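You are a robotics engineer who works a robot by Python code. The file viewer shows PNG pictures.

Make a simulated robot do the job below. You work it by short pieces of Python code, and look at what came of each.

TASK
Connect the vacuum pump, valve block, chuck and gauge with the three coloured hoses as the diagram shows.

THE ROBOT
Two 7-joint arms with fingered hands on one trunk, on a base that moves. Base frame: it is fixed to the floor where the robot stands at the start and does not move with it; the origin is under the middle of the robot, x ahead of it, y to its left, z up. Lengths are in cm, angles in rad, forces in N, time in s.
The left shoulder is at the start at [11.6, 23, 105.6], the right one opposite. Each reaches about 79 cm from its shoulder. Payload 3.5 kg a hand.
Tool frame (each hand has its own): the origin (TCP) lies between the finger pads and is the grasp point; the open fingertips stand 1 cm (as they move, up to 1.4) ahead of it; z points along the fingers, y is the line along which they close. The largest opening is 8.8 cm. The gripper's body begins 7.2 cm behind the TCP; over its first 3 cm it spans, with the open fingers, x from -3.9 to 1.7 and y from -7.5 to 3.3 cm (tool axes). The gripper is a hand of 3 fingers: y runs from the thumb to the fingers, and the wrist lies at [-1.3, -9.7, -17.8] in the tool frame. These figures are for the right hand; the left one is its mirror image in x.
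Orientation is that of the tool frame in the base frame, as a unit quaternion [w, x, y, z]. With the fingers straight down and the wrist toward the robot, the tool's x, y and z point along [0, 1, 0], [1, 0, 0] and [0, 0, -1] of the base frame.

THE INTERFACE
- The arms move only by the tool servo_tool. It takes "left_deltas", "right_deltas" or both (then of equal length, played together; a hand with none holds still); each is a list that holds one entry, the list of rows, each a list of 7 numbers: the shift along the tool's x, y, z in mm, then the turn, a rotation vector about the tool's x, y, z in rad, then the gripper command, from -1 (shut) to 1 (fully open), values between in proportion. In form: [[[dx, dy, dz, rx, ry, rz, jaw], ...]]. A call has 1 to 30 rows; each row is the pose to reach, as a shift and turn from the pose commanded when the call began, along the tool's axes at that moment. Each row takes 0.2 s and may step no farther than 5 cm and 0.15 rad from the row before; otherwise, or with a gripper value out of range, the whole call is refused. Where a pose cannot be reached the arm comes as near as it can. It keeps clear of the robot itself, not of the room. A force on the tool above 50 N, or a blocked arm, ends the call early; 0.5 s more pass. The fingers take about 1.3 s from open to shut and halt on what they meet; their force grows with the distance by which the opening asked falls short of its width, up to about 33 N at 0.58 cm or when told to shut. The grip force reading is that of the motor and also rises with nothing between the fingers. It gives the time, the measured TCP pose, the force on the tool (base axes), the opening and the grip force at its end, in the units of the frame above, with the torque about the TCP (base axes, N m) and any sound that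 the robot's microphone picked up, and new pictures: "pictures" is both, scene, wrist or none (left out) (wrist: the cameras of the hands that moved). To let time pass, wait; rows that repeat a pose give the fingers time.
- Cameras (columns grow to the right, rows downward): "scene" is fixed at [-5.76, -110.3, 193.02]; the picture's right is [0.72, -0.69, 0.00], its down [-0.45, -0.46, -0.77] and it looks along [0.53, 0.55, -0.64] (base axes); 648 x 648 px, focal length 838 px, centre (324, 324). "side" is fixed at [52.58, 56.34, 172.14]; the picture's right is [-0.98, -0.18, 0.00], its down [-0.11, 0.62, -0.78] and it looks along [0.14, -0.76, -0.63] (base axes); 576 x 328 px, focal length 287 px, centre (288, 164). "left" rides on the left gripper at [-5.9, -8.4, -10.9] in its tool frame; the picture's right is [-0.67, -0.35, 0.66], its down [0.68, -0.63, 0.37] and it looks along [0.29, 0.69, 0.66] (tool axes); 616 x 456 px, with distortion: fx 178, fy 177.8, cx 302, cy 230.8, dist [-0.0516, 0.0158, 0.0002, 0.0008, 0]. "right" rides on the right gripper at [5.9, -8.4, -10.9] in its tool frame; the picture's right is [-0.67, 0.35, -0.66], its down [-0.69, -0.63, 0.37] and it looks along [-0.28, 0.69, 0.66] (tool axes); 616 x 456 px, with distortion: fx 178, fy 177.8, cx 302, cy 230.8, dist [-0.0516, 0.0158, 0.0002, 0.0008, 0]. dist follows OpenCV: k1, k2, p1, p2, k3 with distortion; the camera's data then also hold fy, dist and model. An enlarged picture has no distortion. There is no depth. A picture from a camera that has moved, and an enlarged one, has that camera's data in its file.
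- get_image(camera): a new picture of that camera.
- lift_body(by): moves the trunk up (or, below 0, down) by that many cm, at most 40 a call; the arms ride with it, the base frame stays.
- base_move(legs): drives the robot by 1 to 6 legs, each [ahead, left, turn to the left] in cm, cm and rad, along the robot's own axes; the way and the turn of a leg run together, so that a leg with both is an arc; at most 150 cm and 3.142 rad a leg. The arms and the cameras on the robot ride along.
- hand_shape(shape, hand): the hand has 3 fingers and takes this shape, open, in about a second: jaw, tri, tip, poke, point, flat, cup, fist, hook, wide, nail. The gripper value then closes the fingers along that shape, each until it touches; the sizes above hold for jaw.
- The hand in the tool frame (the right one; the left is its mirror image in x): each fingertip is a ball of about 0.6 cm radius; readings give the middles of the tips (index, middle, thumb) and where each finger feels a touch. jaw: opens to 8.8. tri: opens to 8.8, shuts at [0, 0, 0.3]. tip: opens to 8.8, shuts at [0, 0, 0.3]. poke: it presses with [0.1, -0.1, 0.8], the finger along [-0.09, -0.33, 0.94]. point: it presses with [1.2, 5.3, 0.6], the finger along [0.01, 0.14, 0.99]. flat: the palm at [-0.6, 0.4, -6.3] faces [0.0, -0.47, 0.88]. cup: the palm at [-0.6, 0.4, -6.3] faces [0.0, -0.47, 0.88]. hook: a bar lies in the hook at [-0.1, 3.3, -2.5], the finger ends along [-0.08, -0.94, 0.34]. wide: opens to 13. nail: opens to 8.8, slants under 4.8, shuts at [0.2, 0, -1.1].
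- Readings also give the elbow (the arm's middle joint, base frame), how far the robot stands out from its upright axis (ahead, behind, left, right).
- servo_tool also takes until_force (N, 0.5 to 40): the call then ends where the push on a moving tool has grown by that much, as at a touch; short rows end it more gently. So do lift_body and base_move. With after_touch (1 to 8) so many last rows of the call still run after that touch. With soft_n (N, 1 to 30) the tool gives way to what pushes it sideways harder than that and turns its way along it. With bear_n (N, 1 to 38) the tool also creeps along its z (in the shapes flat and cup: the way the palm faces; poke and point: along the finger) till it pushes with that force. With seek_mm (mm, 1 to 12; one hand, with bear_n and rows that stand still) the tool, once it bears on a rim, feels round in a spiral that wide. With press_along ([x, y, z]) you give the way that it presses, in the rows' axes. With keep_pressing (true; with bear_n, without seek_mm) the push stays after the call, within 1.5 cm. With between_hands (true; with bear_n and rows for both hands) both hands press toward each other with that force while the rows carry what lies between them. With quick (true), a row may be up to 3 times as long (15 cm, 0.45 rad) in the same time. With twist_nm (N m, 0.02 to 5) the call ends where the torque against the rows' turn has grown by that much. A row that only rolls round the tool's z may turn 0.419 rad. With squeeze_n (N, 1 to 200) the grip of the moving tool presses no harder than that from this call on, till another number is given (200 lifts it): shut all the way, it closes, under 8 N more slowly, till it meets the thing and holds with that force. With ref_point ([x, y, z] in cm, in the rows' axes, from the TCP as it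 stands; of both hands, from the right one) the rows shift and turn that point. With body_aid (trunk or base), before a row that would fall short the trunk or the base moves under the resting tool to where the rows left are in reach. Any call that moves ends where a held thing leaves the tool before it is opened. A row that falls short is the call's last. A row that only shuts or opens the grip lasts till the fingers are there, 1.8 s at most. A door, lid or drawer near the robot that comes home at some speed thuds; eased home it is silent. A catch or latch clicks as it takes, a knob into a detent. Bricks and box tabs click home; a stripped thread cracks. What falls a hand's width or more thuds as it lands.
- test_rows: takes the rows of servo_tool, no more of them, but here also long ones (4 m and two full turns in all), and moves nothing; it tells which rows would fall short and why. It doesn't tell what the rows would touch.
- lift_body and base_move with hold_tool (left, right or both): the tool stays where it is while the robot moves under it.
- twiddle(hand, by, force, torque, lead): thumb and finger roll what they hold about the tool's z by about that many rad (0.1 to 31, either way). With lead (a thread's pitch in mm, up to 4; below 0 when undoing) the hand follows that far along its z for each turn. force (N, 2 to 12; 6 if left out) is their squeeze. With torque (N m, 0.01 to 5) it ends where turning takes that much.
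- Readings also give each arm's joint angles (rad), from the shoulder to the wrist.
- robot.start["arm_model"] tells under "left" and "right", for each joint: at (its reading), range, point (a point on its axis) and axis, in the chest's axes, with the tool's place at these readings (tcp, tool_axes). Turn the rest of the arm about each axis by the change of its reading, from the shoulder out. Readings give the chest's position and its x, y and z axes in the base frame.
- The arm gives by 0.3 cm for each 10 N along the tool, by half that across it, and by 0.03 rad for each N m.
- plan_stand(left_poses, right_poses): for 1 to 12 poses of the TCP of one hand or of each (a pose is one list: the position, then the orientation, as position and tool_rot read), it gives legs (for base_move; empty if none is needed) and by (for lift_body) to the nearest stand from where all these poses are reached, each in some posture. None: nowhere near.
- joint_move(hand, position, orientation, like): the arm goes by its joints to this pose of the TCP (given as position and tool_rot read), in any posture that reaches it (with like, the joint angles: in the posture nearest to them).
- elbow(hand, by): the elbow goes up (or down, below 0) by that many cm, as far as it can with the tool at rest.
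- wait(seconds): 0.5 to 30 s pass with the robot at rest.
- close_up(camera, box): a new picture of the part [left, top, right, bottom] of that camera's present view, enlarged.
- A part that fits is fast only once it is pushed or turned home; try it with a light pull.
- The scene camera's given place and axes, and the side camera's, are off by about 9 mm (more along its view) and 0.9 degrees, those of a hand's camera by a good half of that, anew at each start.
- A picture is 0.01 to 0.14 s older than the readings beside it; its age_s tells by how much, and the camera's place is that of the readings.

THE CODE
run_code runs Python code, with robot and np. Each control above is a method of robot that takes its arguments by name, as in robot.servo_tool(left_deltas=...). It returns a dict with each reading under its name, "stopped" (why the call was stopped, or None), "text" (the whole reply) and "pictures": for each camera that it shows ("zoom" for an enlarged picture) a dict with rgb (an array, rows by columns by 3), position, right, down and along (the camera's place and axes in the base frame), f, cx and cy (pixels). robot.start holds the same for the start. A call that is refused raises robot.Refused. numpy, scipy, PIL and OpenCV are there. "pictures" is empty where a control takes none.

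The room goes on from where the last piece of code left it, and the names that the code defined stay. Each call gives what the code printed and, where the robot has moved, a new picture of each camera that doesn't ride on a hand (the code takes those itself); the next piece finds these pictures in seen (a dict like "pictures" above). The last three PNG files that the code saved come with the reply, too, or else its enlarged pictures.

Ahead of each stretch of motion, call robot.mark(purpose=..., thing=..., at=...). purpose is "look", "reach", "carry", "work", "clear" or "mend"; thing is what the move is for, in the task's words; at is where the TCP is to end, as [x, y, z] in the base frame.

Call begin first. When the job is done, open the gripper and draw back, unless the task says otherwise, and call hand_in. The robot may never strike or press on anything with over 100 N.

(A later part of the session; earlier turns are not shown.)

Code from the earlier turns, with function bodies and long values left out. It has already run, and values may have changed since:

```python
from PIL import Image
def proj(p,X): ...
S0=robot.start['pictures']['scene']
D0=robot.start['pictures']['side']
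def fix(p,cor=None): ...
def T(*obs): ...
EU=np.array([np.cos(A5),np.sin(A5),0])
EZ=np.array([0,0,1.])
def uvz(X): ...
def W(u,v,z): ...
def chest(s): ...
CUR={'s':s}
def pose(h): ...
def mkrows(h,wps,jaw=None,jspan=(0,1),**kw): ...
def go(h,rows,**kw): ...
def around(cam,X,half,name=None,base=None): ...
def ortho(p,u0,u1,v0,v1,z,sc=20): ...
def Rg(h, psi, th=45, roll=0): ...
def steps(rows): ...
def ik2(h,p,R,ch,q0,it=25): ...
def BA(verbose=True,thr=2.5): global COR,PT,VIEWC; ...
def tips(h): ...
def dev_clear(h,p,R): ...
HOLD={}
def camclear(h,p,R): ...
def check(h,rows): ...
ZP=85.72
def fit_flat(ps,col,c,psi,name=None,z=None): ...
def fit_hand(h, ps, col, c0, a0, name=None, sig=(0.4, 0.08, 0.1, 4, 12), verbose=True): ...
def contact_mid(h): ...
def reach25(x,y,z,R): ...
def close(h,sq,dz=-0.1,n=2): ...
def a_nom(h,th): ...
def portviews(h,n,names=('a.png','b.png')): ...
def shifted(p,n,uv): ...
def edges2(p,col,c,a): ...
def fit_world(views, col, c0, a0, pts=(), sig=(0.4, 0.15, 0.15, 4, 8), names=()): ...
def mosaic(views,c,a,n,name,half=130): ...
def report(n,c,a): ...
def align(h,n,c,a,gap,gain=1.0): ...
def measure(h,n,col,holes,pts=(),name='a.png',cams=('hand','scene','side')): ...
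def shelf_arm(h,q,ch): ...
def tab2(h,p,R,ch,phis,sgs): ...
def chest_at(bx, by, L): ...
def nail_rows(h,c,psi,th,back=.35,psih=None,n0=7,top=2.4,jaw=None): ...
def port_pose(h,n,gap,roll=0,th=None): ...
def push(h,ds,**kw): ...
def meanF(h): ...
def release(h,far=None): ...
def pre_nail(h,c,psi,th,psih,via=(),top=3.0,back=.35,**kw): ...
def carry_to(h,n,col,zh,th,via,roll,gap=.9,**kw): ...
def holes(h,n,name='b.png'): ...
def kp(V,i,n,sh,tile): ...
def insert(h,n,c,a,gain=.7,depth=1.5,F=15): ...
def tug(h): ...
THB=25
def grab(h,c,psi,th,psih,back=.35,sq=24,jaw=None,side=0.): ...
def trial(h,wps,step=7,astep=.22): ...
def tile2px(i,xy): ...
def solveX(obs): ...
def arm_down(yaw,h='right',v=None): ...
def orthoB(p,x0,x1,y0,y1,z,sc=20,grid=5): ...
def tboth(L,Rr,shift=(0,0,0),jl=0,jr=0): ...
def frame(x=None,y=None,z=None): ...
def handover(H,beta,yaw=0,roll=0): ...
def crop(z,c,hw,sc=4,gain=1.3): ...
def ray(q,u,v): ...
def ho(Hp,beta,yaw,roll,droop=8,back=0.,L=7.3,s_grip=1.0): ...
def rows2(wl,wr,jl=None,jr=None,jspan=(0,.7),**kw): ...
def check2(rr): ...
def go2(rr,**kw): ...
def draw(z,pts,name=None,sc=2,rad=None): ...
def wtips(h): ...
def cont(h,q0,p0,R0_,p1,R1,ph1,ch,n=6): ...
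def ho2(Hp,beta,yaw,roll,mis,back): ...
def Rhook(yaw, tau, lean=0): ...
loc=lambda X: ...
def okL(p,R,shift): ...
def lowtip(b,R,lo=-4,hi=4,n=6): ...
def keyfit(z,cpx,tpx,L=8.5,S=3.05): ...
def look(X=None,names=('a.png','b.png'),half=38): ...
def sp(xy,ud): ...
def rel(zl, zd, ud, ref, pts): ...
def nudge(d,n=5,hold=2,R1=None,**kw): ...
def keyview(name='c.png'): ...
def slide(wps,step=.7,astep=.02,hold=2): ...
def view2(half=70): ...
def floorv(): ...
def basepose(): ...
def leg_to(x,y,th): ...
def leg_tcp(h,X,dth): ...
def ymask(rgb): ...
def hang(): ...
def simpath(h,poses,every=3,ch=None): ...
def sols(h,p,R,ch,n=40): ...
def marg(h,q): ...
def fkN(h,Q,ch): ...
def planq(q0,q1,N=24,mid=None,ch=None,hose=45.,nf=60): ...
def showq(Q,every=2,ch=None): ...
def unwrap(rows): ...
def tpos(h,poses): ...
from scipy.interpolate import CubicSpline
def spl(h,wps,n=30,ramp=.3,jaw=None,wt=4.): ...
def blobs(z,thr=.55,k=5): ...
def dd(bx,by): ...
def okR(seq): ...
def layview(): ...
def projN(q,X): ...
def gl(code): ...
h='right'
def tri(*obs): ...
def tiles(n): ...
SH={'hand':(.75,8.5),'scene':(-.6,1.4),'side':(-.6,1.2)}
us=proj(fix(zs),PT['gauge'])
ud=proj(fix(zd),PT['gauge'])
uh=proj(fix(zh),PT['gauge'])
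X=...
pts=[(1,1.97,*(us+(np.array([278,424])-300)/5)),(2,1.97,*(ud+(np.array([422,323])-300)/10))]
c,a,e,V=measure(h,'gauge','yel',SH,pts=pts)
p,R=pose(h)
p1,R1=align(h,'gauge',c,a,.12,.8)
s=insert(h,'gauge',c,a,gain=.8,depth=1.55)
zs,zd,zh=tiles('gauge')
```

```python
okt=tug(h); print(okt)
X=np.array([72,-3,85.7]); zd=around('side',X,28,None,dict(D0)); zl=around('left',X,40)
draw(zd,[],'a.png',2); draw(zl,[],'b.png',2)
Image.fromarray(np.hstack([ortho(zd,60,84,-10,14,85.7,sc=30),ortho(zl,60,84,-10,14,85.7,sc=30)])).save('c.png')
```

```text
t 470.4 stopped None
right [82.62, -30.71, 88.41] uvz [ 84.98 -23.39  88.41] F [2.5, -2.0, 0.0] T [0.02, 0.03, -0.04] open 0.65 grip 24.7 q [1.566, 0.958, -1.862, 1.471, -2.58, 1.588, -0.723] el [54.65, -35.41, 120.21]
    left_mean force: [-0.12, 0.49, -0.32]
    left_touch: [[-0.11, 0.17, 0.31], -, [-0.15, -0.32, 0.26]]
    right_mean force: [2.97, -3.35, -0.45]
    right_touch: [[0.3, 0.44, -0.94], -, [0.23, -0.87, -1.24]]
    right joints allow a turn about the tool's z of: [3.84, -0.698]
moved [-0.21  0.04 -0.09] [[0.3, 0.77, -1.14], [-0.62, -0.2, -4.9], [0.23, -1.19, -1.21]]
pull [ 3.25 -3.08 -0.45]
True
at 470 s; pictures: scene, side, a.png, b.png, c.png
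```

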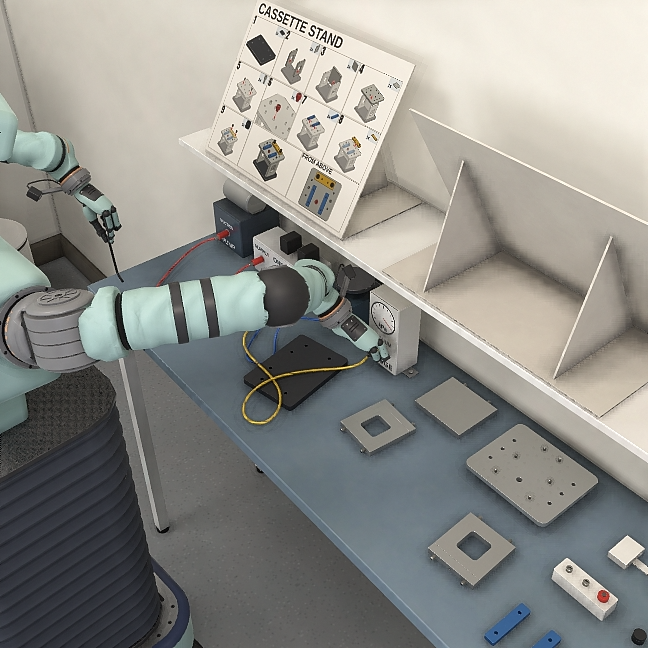

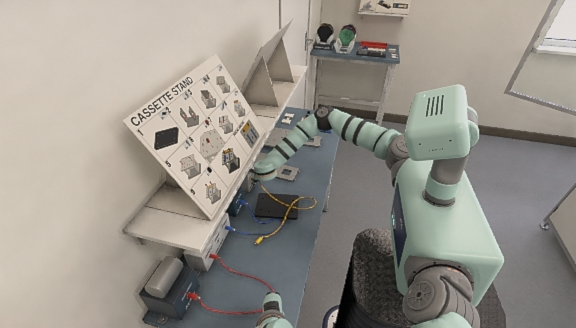

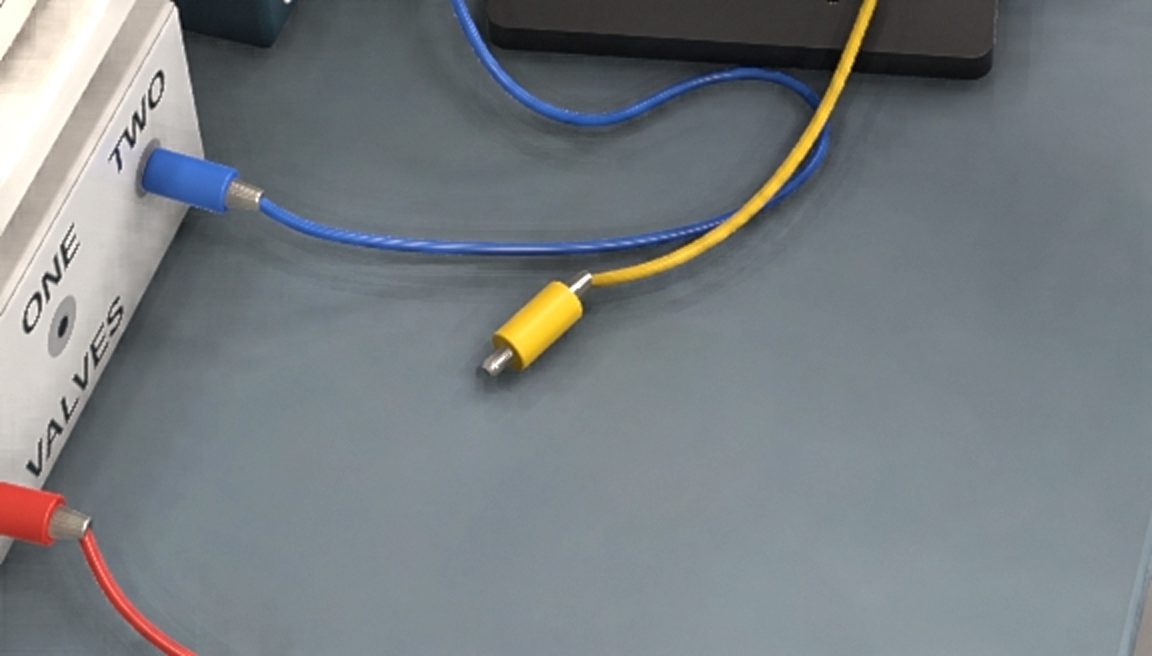

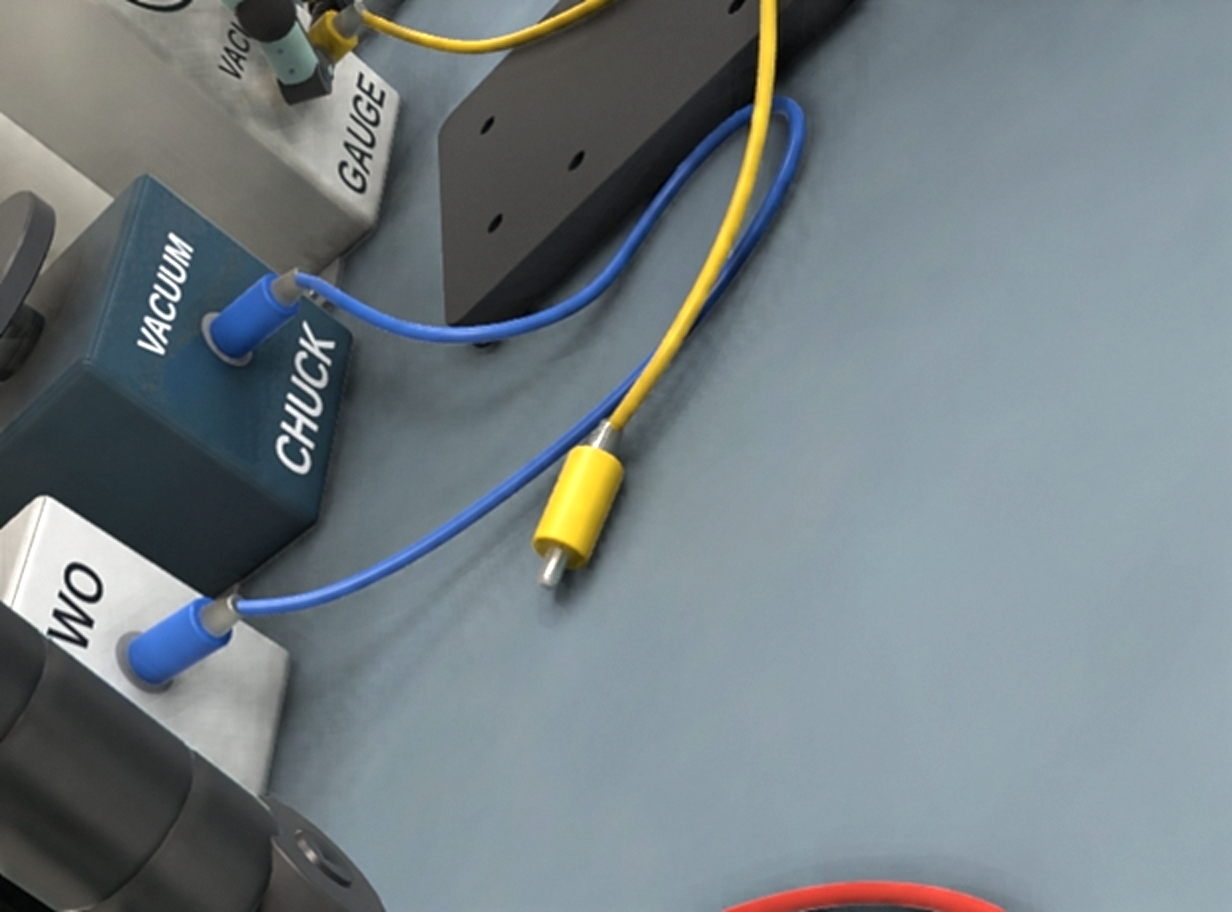

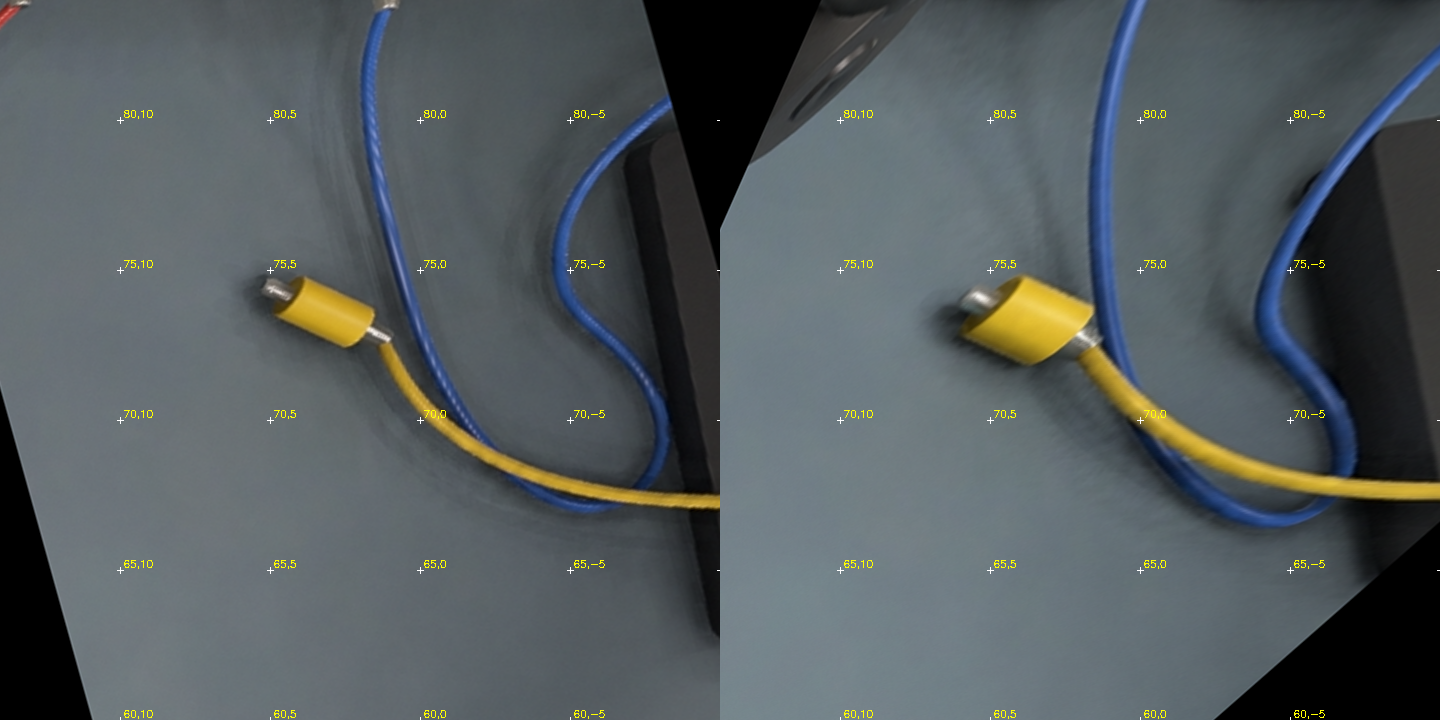

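```python
if okt: s=release(h)
cA,psA=fit_flat([zd],'yel',W(73.6,3.2,ZP),64,'a.png')
HOLD[h]=(np.array([.33,-.11,-1.06]),a_nom(h,THB))
for psih in(50,64,75,85):
    via=[(np.array([74,-24,95.]),Rg(h,psih*.35,THB,12)),(np.array([72.5,-10,93.5]),Rg(h,psih*.85,THB,6))]
    rows,G,R,ok=pre_nail(h,cA,psA,THB,psih,via=via,top=3.2,back=.25)
    for roll in(8,14):
        P1=port_pose(h,'one',.9,roll,THB); P2=port_pose(h,'one',-.9,roll,THB)
        poses=via+[(G+EZ*3,R),(G,R),(G+EZ*4+np.array([0,.5,0]),R),(np.array([77,1.5,90.5]),Rg(h,psih*.4,THB,14)),(P1[0]-EU*1.5,P1[1]),P1,P2]
        print('   ',psih,roll,tpos(h,poses)[:160])
```

```text
t 472.8 stopped None
right [78.84, -30.41, 91.84] uvz [ 81.19 -23.42  91.84] F [-0.1, -0.5, 0.0] T [-0.02, -0.02, 0.0] open 3.23 grip 0.1 q [1.656, 1.073, -1.895, 1.705, -2.606, 1.686, -0.686] el [53.31, -37.54, 123.13]
    left_touch: [[-0.14, 0.22, 0.26], -, [-0.1, -0.36, 0.36]]
    right joints allow a turn about the tool's z of: [3.665, -0.698]
fit yel [73.54  3.23 85.72] psi 65.6 med res 0.43
12 every row is in reach
    50 8 every row is in reach
    50 14 every row is in reach
14 every row is in reach
    64 8 every row is in reach
    64 14 every row is in reach
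16 right hand would fall short: row 15, 16, 17 (row 15: joint 5 at its end (1 is at the shoulder); short by 1.8 cm and 0.052 rad; another posture of the arm reaches the last pose; with body_aid the robot looks for a place from which the rows are in reach)
    75 8 right hand would fall short: row 3, 4, 5 (row 3: joint 5 at its end (1 is at the shoulder); short by 3.1 cm and 0.07 rad; another posture of the arm reaches the
    75 14 right hand would fall short: row 3, 4, 5 (row 3: joint 5 at its end (1 is at the shoulder); short by 3.1 cm and 0.07 rad; another posture of the arm reaches the
17 right hand would fall short: row 16, 17, 18 (row 16: joint 5 at its end (1 is at the shoulder); short by 2.1 cm and 0.052 rad; another posture of the arm reaches the last pose; with body_aid the robot looks for a place from which the rows are in reach)
    85 8 right hand would fall short: row 3, 4, 5 (row 3: joint 5 at its end (1 is at the shoulder); short by 3.3 cm and 0.087 rad; another posture of the arm reaches th
    85 14 right hand would fall short: row 3, 4, 5 (row 3: joint 5 at its end (1 is at the shoulder); short by 3.3 cm and 0.087 rad; another posture of the arm reaches th
at 473 s; pictures: scene, side, a.png
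```

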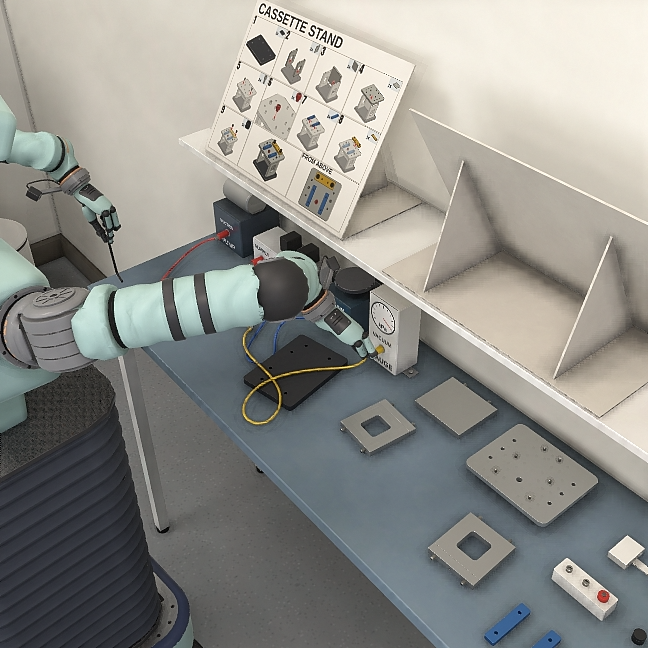

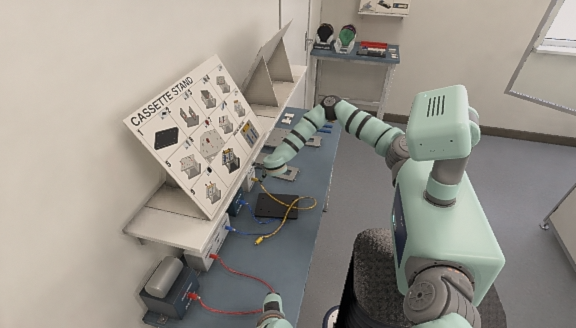

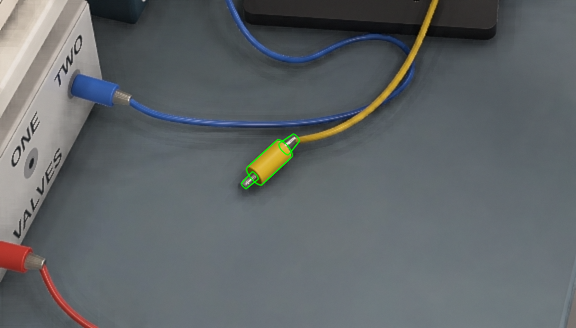

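```python
def clearance(poses):
    ch=chest(CUR['s']); q=np.array(CUR['s'][h+'_joint angles']); worst={}
    for p_,R_1 in poses:
        q,e=ik2(h,p_,R_1,ch,q,it=10); d={k_:v_[0] for k_,v_ in dev_clear(h,p_,R_1).items()}; d.update({'cam_'+k_:v_ for k_,v_ in camclear(h,p_,R_1).items()}); d['arm_shelf']=round(shelf_arm(h,q,ch),1)
        for k_,v_ in d.items(): worst[k_]=min(worst.get(k_,9),v_)
    print(worst); return min(worst.values())
psih=60
via=[(np.array([74,-24,95.]),Rg(h,psih*.35,THB,12)),(np.array([72.5,-10,93.5]),Rg(h,psih*.85,THB,6))]
rows,G,R,ok=pre_nail(h,cA,psA,THB,psih,via=via,top=3.2,back=.25)
_,poses=mkrows(h,via+[(G+EZ*3.2,R)]); cl=clearance(poses); simpath(h,poses+[(G,R)],every=3)
if ok and cl>1:
    robot.mark(purpose='reach',thing='yellow hose plug',at=[float(a) for a in G])
    s=go(h,rows); zh=around(h,cA,45); zd=around('side',cA,27,None,dict(D0)); c2,ps2=fit_flat([zh],'yel',cA,psA,'a.png'); draw(zd,[],'b.png',2); print(tips(h))
```

```text
14 every row is in reach
{'shelf': 3.2, 'cam_shelf': 3.2, 'arm_shelf': 3.1, 'table': 1.9}
0 [ 78. -30.  92.] [ 1.68  1.07 -1.93  1.72 -2.58  1.63 -0.67] e 0.0 dq 0.05 el [ 53. -37. 124.] wr [ 72. -24. 104.]
3 [ 75. -26.  94.] [ 1.79  1.19 -1.98  1.97 -2.54  1.45 -0.67] e 0.0 dq 0.08 el [ 51. -39. 127.] wr [ 68. -22. 107.]
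6 [ 73. -19.  94.] [ 1.85  1.14 -2.02  2.09 -2.59  1.35 -0.67] e 0.0 dq 0.05 el [ 52. -38. 128.] wr [ 65. -18. 107.]
9 [ 73. -11.  93.] [ 1.89  0.93 -2.06  2.1  -2.69  1.29 -0.65] e 0.0 dq 0.08 el [ 55. -32. 128.] wr [ 64. -12. 105.]
12 [74. -4. 89.] [ 1.87  0.64 -2.14  1.95 -2.82  1.26 -0.54] e 0.0 dq 0.09 el [ 58. -25. 125.] wr [ 65.  -6. 100.]
14 [74. -3. 85.] [ 1.84  0.51 -2.23  1.85 -2.84  1.2  -0.42] e 0.023 dq 0.09 el [ 59. -22. 123.] wr [65. -5. 96.]
t 476.5 stopped None
right [73.71, -3.08, 88.27] uvz [73.7   3.36 88.27] F [-0.2, -0.4, -1.0] T [-0.01, 0.0, -0.01] open 2.82 grip 0.2 q [1.798, 0.649, -2.059, 1.939, -2.866, 1.333, -0.641] el [58.32, -25.82, 123.76]
    left_touch: [[-0.09, 0.29, 0.28], -, [-0.13, -0.2, 0.31]]
    right joints allow a turn about the tool's z of: [5.061, 0.0]
fit yel [73.55  3.09 85.72] psi 64.5 med res 0.78
[[75.34  1.98 89.26]
 [72.34  1.55 91.58]
 [71.69  4.06 89.24]]
at 477 s; pictures: scene, side, a.png, b.png
```

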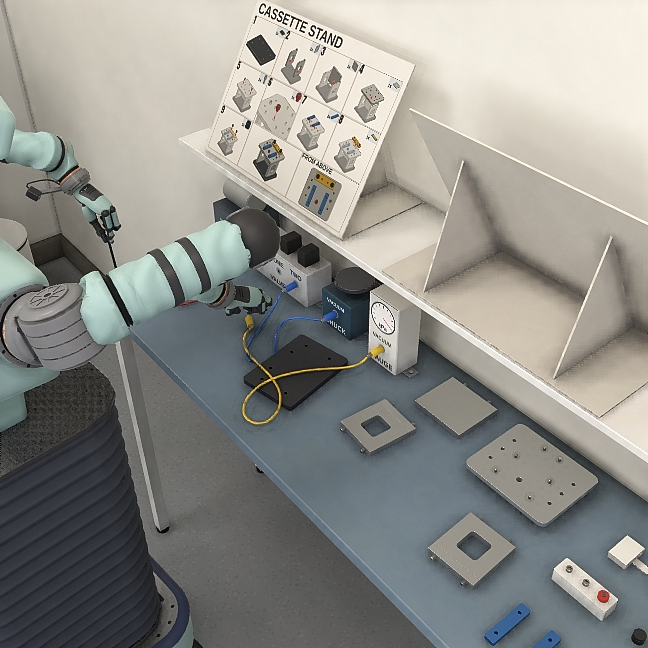

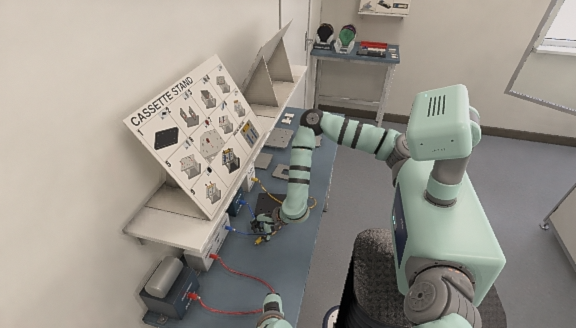

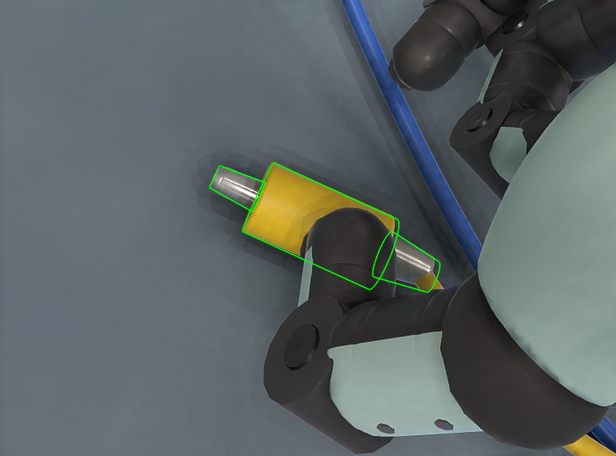

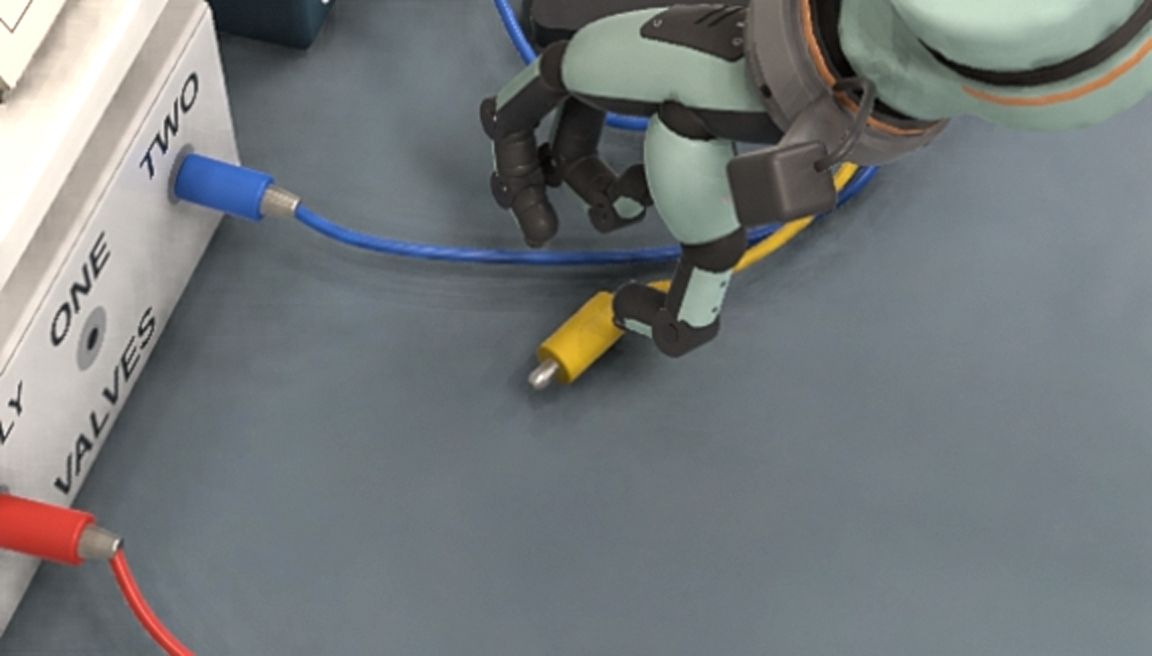

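```python
cur=np.array([(320,222),(360,240),(400,248),(450,255),(500,258),(560,258),(620,257),(680,252)])/2
cs_=CubicSpline(cur[:,0],cur[:,1])
for px in[(352,10),(378,62),(400,110),(425,165),(450,218),(472,258)]:
    best=min((T((zh,*px),(zd,x_,float(cs_(x_)))) for x_ in np.arange(160,340,1.)),key=lambda r:sum(r[1])); print(uvz(best[0]),best[1])
cG=(cA+c2)/2
for ph in(54,57,60):
    rows,G,R=nail_rows(h,cG,psA,THB,back=.25,psih=ph,n0=2,top=2.3); print(ph,check(h,rows)[:150])
    q,e=ik2(h,G,R,chest(CUR['s']),CUR['s'][h+'_joint angles'],it=25); print(q.round(2),e)
```

```text
[78.49  1.84 86.1 ] [0.0, 0.0]
[78.13  0.73 84.68] [0.0, 0.0]
[76.81  0.43 84.72] [0.0, 0.0]
[75.08  0.46 85.38] [0.0, 0.0]
[73.63  0.47 85.94] [0.0, 0.0]
[72.71  0.35 86.2 ] [0.0, 0.0]
54 every row is in reach
[ 1.86  0.46 -2.25  1.83 -2.78  1.24 -0.37] 1.4886803041248865e-15
57 every row is in reach
[ 1.86  0.48 -2.25  1.84 -2.81  1.21 -0.38] 1.4148361144679386e-15
60 every row is in reach
[ 1.86  0.49 -2.27  1.85 -2.84  1.17 -0.38] 0.005883325590693837
at 477 s; pictures: scene, side
```

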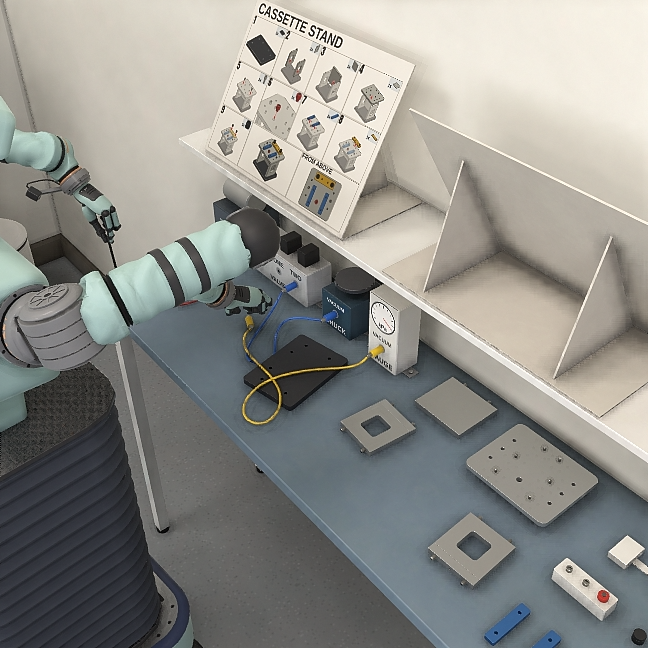

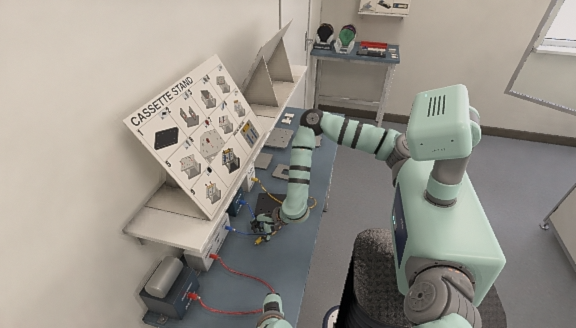

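```python
psih=57
okg=grab(h,cG,psA,THB,psih,back=.25); print(okg)
zh=around(h,cG,45); draw(zh,[],'a.png',2); draw(around('scene',cG,54,base=dict(S0)),[],'b.png',1.5)
```

```text
t 478.8 stopped stopped in row 8 (right hand): the force on the tool changed by as much as was asked; the commanded pose now lies on the row's line, as far along as the tool got
right [73.83, -3.33, 84.66] uvz [73.84  3.12 84.66] F [0.7, 0.7, 1.1] T [-0.01, -0.03, -0.02] open 2.97 grip 0.1 q [1.801, 0.546, -2.162, 1.871, -2.864, 1.3, -0.483] el [59.37, -22.7, 122.12]
    left_touch: [[-0.13, 0.29, 0.26], -, [-0.1, -0.21, 0.29]]
    right_touch: [-, [-1.02, 0.21, -1.95], -]
    right joints allow a turn about the tool's z of: [4.363, 0.0]
    stopped in row 8 (right hand): the force on the tool changed by as much as was asked; the commanded pose now lies on the row's line, as far along as the tool got
[[75.44  1.65 85.76]
 [71.88  3.93 85.63]] mid off [ 0.22 -0.14 -0.03]
t 480.7 stopped None
right [73.84, -3.32, 84.67] uvz [73.85  3.13 84.67] F [1.6, 0.2, 1.5] T [0.0, -0.03, 0.03] open 0.67 grip 23.7 q [1.801, 0.546, -2.162, 1.871, -2.864, 1.3, -0.483] el [59.37, -22.7, 122.12]
    left_mean force: [0.21, -0.31, -0.31]
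    left_touch: [[-0.09, 0.29, 0.31], -, [-0.06, -0.22, 0.27]]
    right_mean force: [1.31, 0.04, 1.07]
    right_touch: [[0.31, 0.51, -1.12], -, [0.35, -0.88, -1.1]]
    right joints allow a turn about the tool's z of: [4.363, 0.0]
[[0.27, 0.7, -1.07], [-0.67, -0.3, -4.48], [0.19, -1.15, -1.21]] [[74.32  2.57 85.75]
 [72.7   3.47 85.85]]
True
at 481 s; pictures: scene, side, a.png, b.png
```

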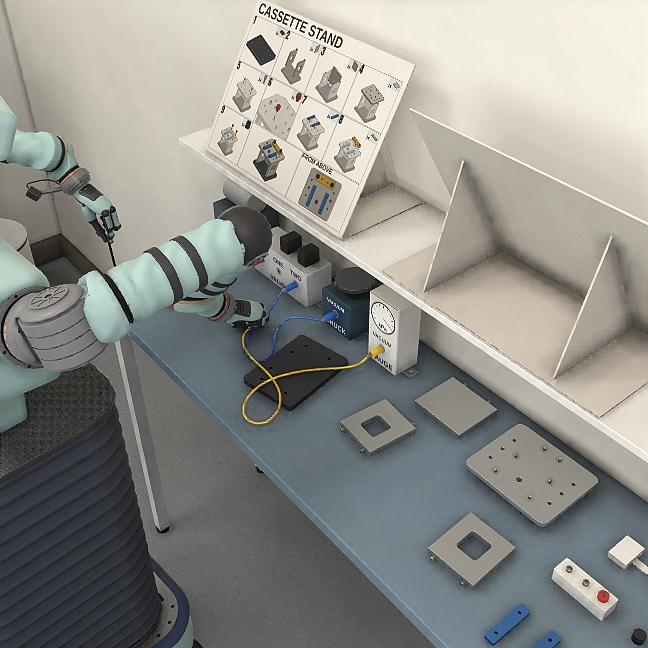

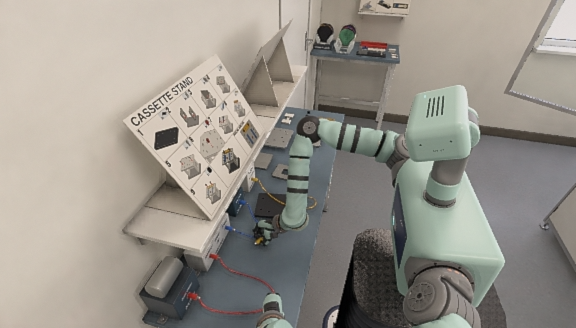

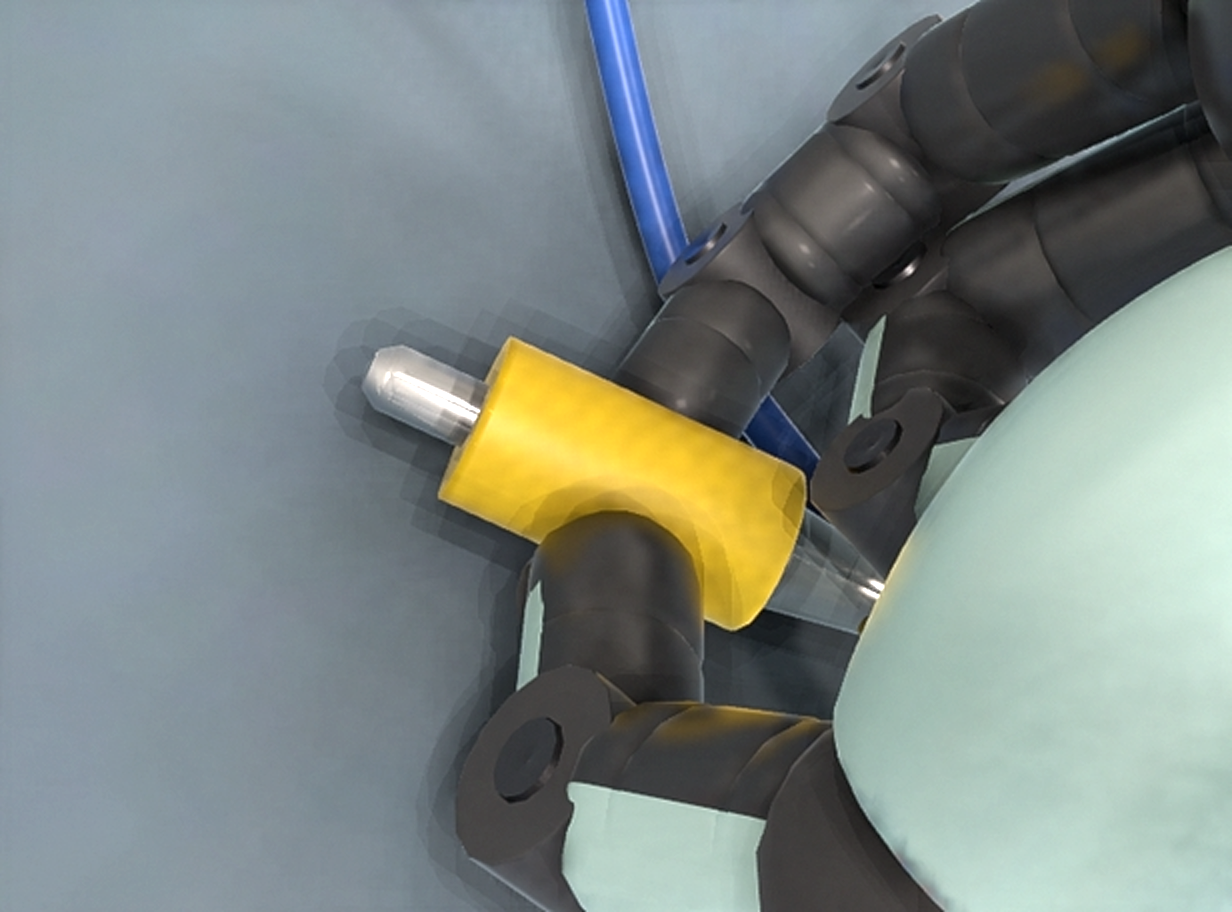

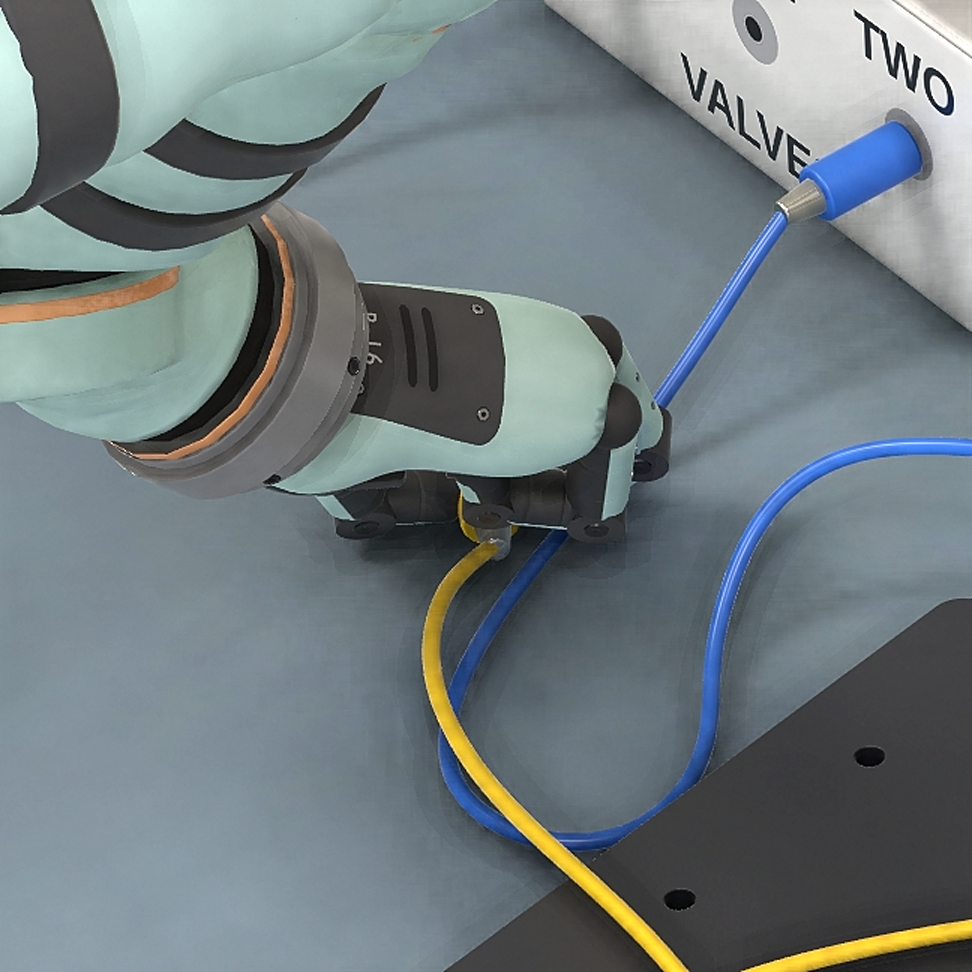

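```python
c,a=fit_hand(h,[zh],'yel',contact_mid(h)+a_nom(h,THB)*.25+np.array([0,.08,0]),a_nom(h,THB),None,sig=(.4,.06,.08,5,2)); HOLD[h]=(c,a)
p,R=pose(h); P1=port_pose(h,'one',.9,12,THB); P2=port_pose(h,'one',-.9,12,THB)
w2=[(p+EZ*3+np.array([-.1,.3,0]),Rg(h,52,THB,3)),(np.array([76,0,90.]),Rg(h,28,THB,12)),(P1[0]-EU*3+EZ*.7,Rg(h,6,THB,12)),P1]
rows,poses=spl(h,w2,n=18,ramp=.3,jaw=-1.); t=check(h,rows); print(steps(rows),t,tpos(h,w2+[P2]),camclear(h,*P2)); cl=clearance(poses[5:]); simpath(h,poses+[P2],every=4)
if 'every row' in t and cl>1:
    robot.mark(purpose='carry',thing='yellow hose plug to port ONE',at=[float(x) for x in P1[0]])
    s=go(h,rows); print(s['right_fingertips']); zs,zd,zh=tiles('one'); draw(zh,[],'b.png',2)
```

```text
in hand: d(ax,y,w,yaw,pitch) [-0.35 -0.24  0.28 -4.81  0.8 ] c [ 0.12 -0.34 -0.9 ] a [ 0.9  -0.08  0.43] tilt 25.8 med res 0.74
(np.float64(1.3601852625212878), 0.1031734980692286) every row is in reach every row is in reach {'valves': 3.4, 'knobs': 4.5, 'shelf': 4.3}
{'table': 2.3, 'arm_shelf': 3.4, 'valves': 1.8, 'cam_shelf': 4.4, 'knobs': 3.5}
0 [74. -3. 85.] [ 1.82  0.52 -2.2   1.85 -2.84  1.26 -0.44] e 0.0 dq 0.04 el [ 59. -22. 123.] wr [65. -5. 96.]
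4 [74. -3. 89.] [ 1.94  0.54 -2.17  1.87 -2.59  1.22 -0.42] e 0.0 dq 0.09 el [ 58. -21. 127.] wr [ 65.  -3. 101.]
8 [76.  0. 90.] [ 1.91  0.45 -2.03  1.64 -2.27  1.34 -0.43] e 0.0 dq 0.08 el [ 59. -18. 126.] wr [ 68.   1. 103.]
12 [80.  2. 89.] [ 1.84  0.23 -1.99  1.17 -2.11  1.54 -0.5 ] e 0.0 dq 0.14 el [ 59. -13. 121.] wr [ 73.   6. 102.]
16 [83.  2. 89.] [ 1.75  0.07 -1.98  0.76 -2.05  1.66 -0.65] e 0.0 dq 0.05 el [ 58.  -9. 117.] wr [ 77.   7. 101.]
18 [85.  2. 89.] [ 1.71 -0.01 -1.97  0.53 -2.05  1.67 -0.79] e 0.0 dq 0.22 el [ 57.  -7. 115.] wr [ 79.   7. 101.]
t 484.6 stopped None
right [83.45, 2.01, 88.49] uvz [82.96  9.28 88.49] F [0.5, 0.8, 0.0] T [0.02, -0.01, -0.01] open 0.56 grip 24.4 q [1.745, 0.099, -1.916, 0.801, -2.138, 1.705, -0.639] el [57.97, -10.07, 117.23]
    left_touch: [[-0.09, 0.32, 0.24], -, [-0.09, -0.2, 0.33]]
    right_touch: [[0.3, 0.47, -1.01], -, [0.33, -0.83, -1.15]]
    right joints allow a turn about the tool's z of: [0.524, -1.571]
[[0.31, 0.8, -0.99], [-0.67, -0.23, -4.85], [0.24, -1.22, -1.11]]
at 485 s; pictures: scene, side, a.png, b.png
```

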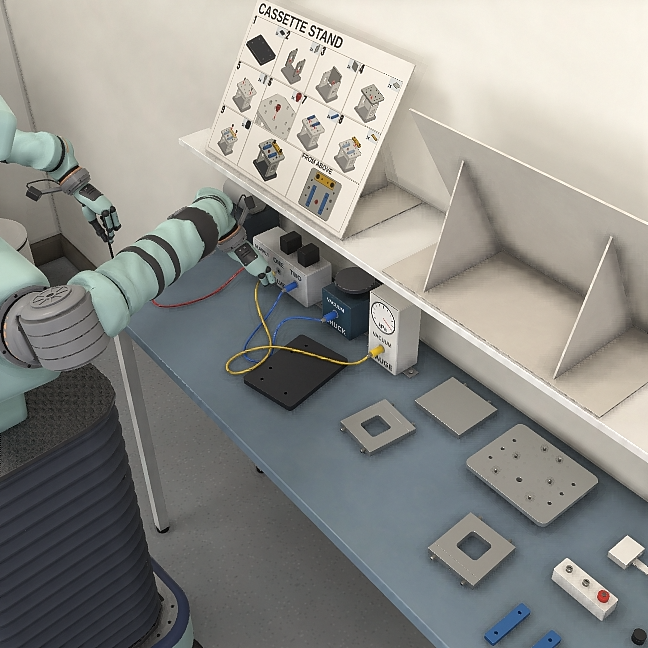

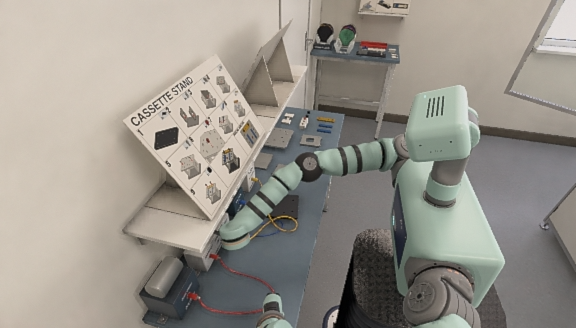

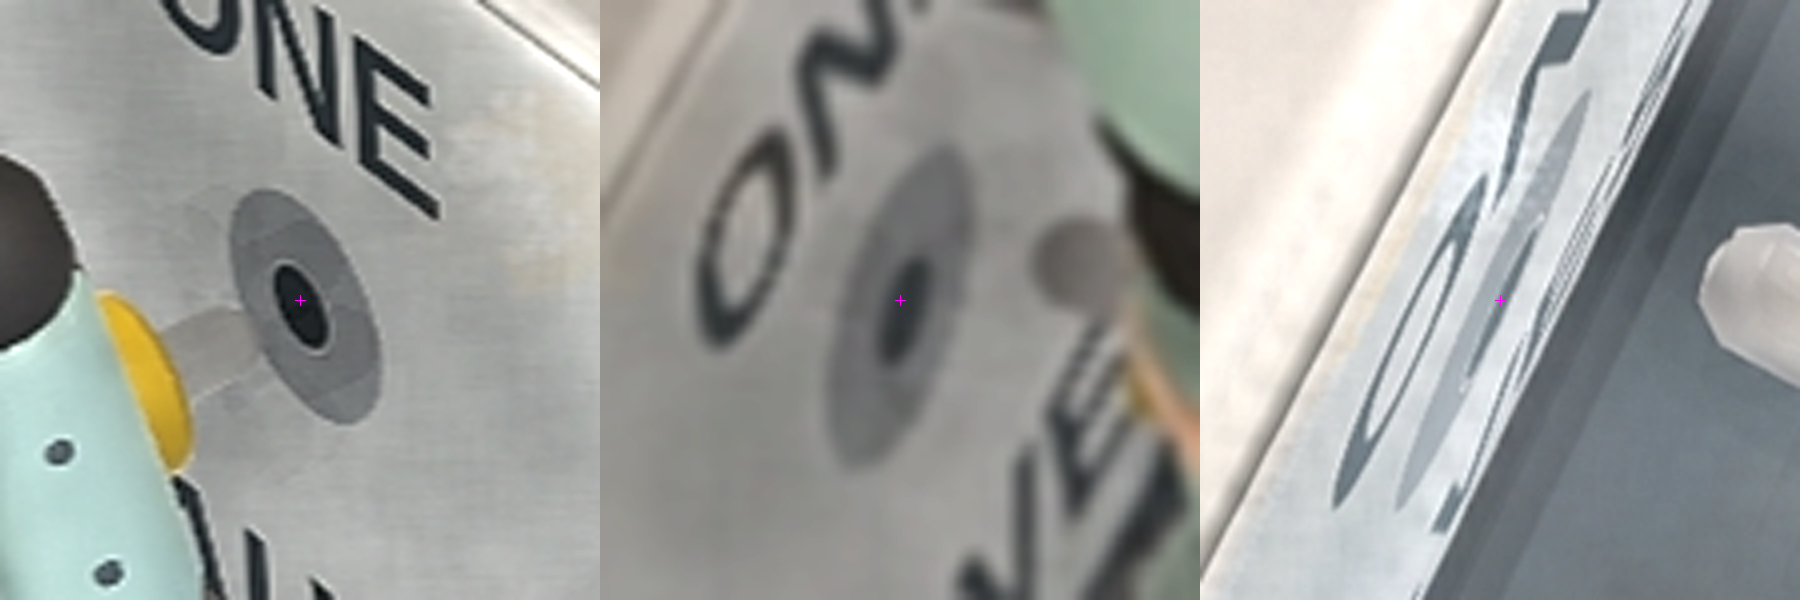

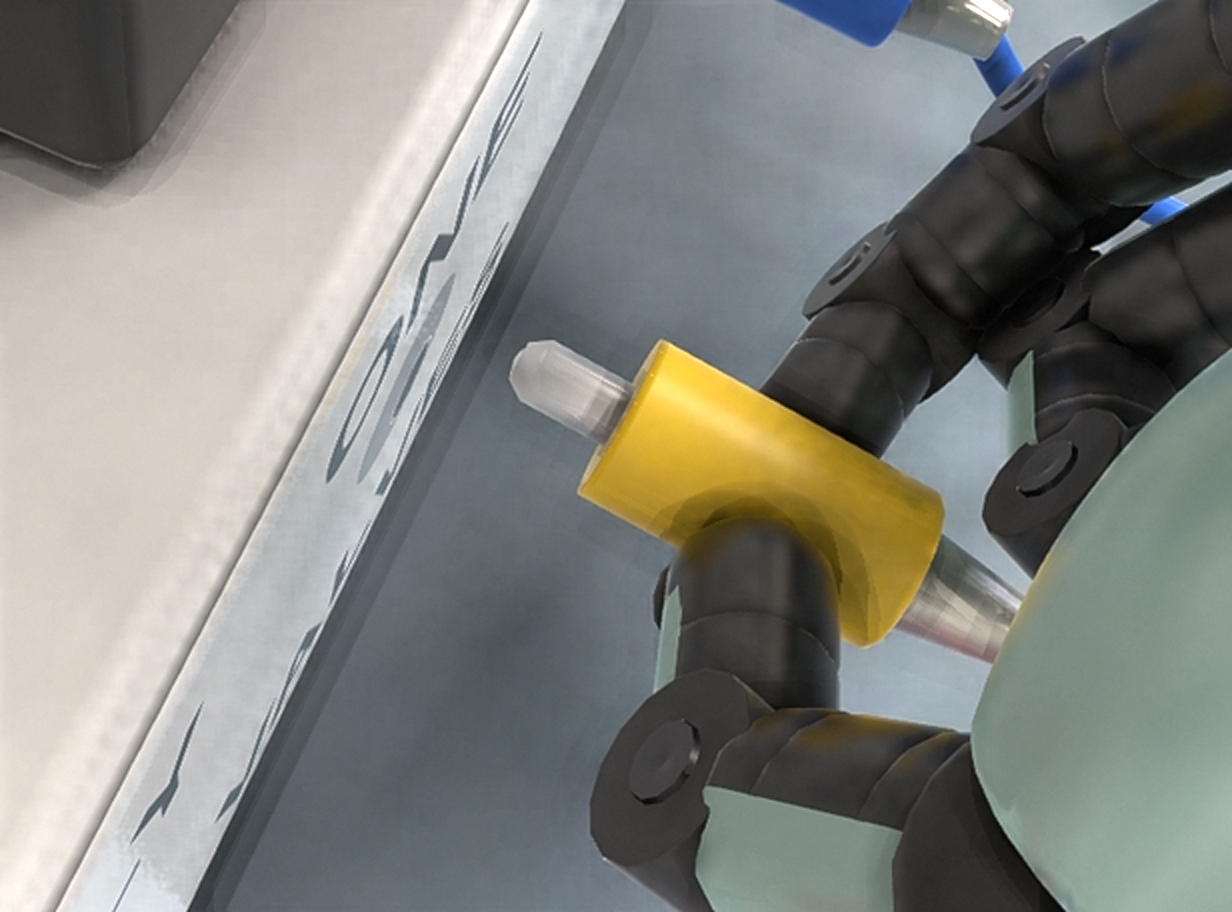

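```python
n='one'; us=proj(fix(zs),PT[n]); ud=proj(fix(zd),PT[n]); uh=proj(fix(zh),PT[n])
X,e=T((zs,*(us+(np.array([230,343])-[301,307])/5)),(zd,*(ud+(np.array([475,263])-[305,310])/10)),(zh,*(uh+(np.array([565,290])-[300,303])/4))); print(uvz(X-PT[n]),e)
SH={'hand':(0,.75),'scene':(.2,1.4),'side':(.5,1.0)}
HOLD[h]=(np.array([.31,-.11,-1.06]),a_nom(h,THB))
pts=[(1,1.97,*(us+(np.array([230,343])-300)/5)),(2,1.97,*(ud+(np.array([475,263])-300)/10))]
c,a,e,V=measure(h,n,'yel',SH,pts=pts)
p,R=pose(h); print('in hand',R.T@(c-p),R.T@a)
p1,R1=align(h,n,c,a,.12,.7); print(camclear(h,p1+EU*1.1,R1),tpos(h,[(p1,R1),(p1+EU*1.6,R1)])); print(ik2(h,p1+EU*1.55,R1,chest(CUR['s']),CUR['s'][h+'_joint angles']))
```

```text
[-0.92 -0.38  0.3 ] [0.03, 0.01, 0.02]
tip-hole (u,v,z) [-0.73 -0.41  0.3 ] yaw -4.2 pitch 2.5
in hand [ 0.49 -0.18 -1.04] [ 0.92 -0.02  0.39]
{'valves': 3.3, 'knobs': 4.5, 'shelf': 4.4} every row is in reach
(array([ 1.68, -0.01, -1.9 ,  0.49, -2.13,  1.68, -0.87]), np.float64(1.1687860496280524e-15))
at 485 s; pictures: scene, side, a.png
```

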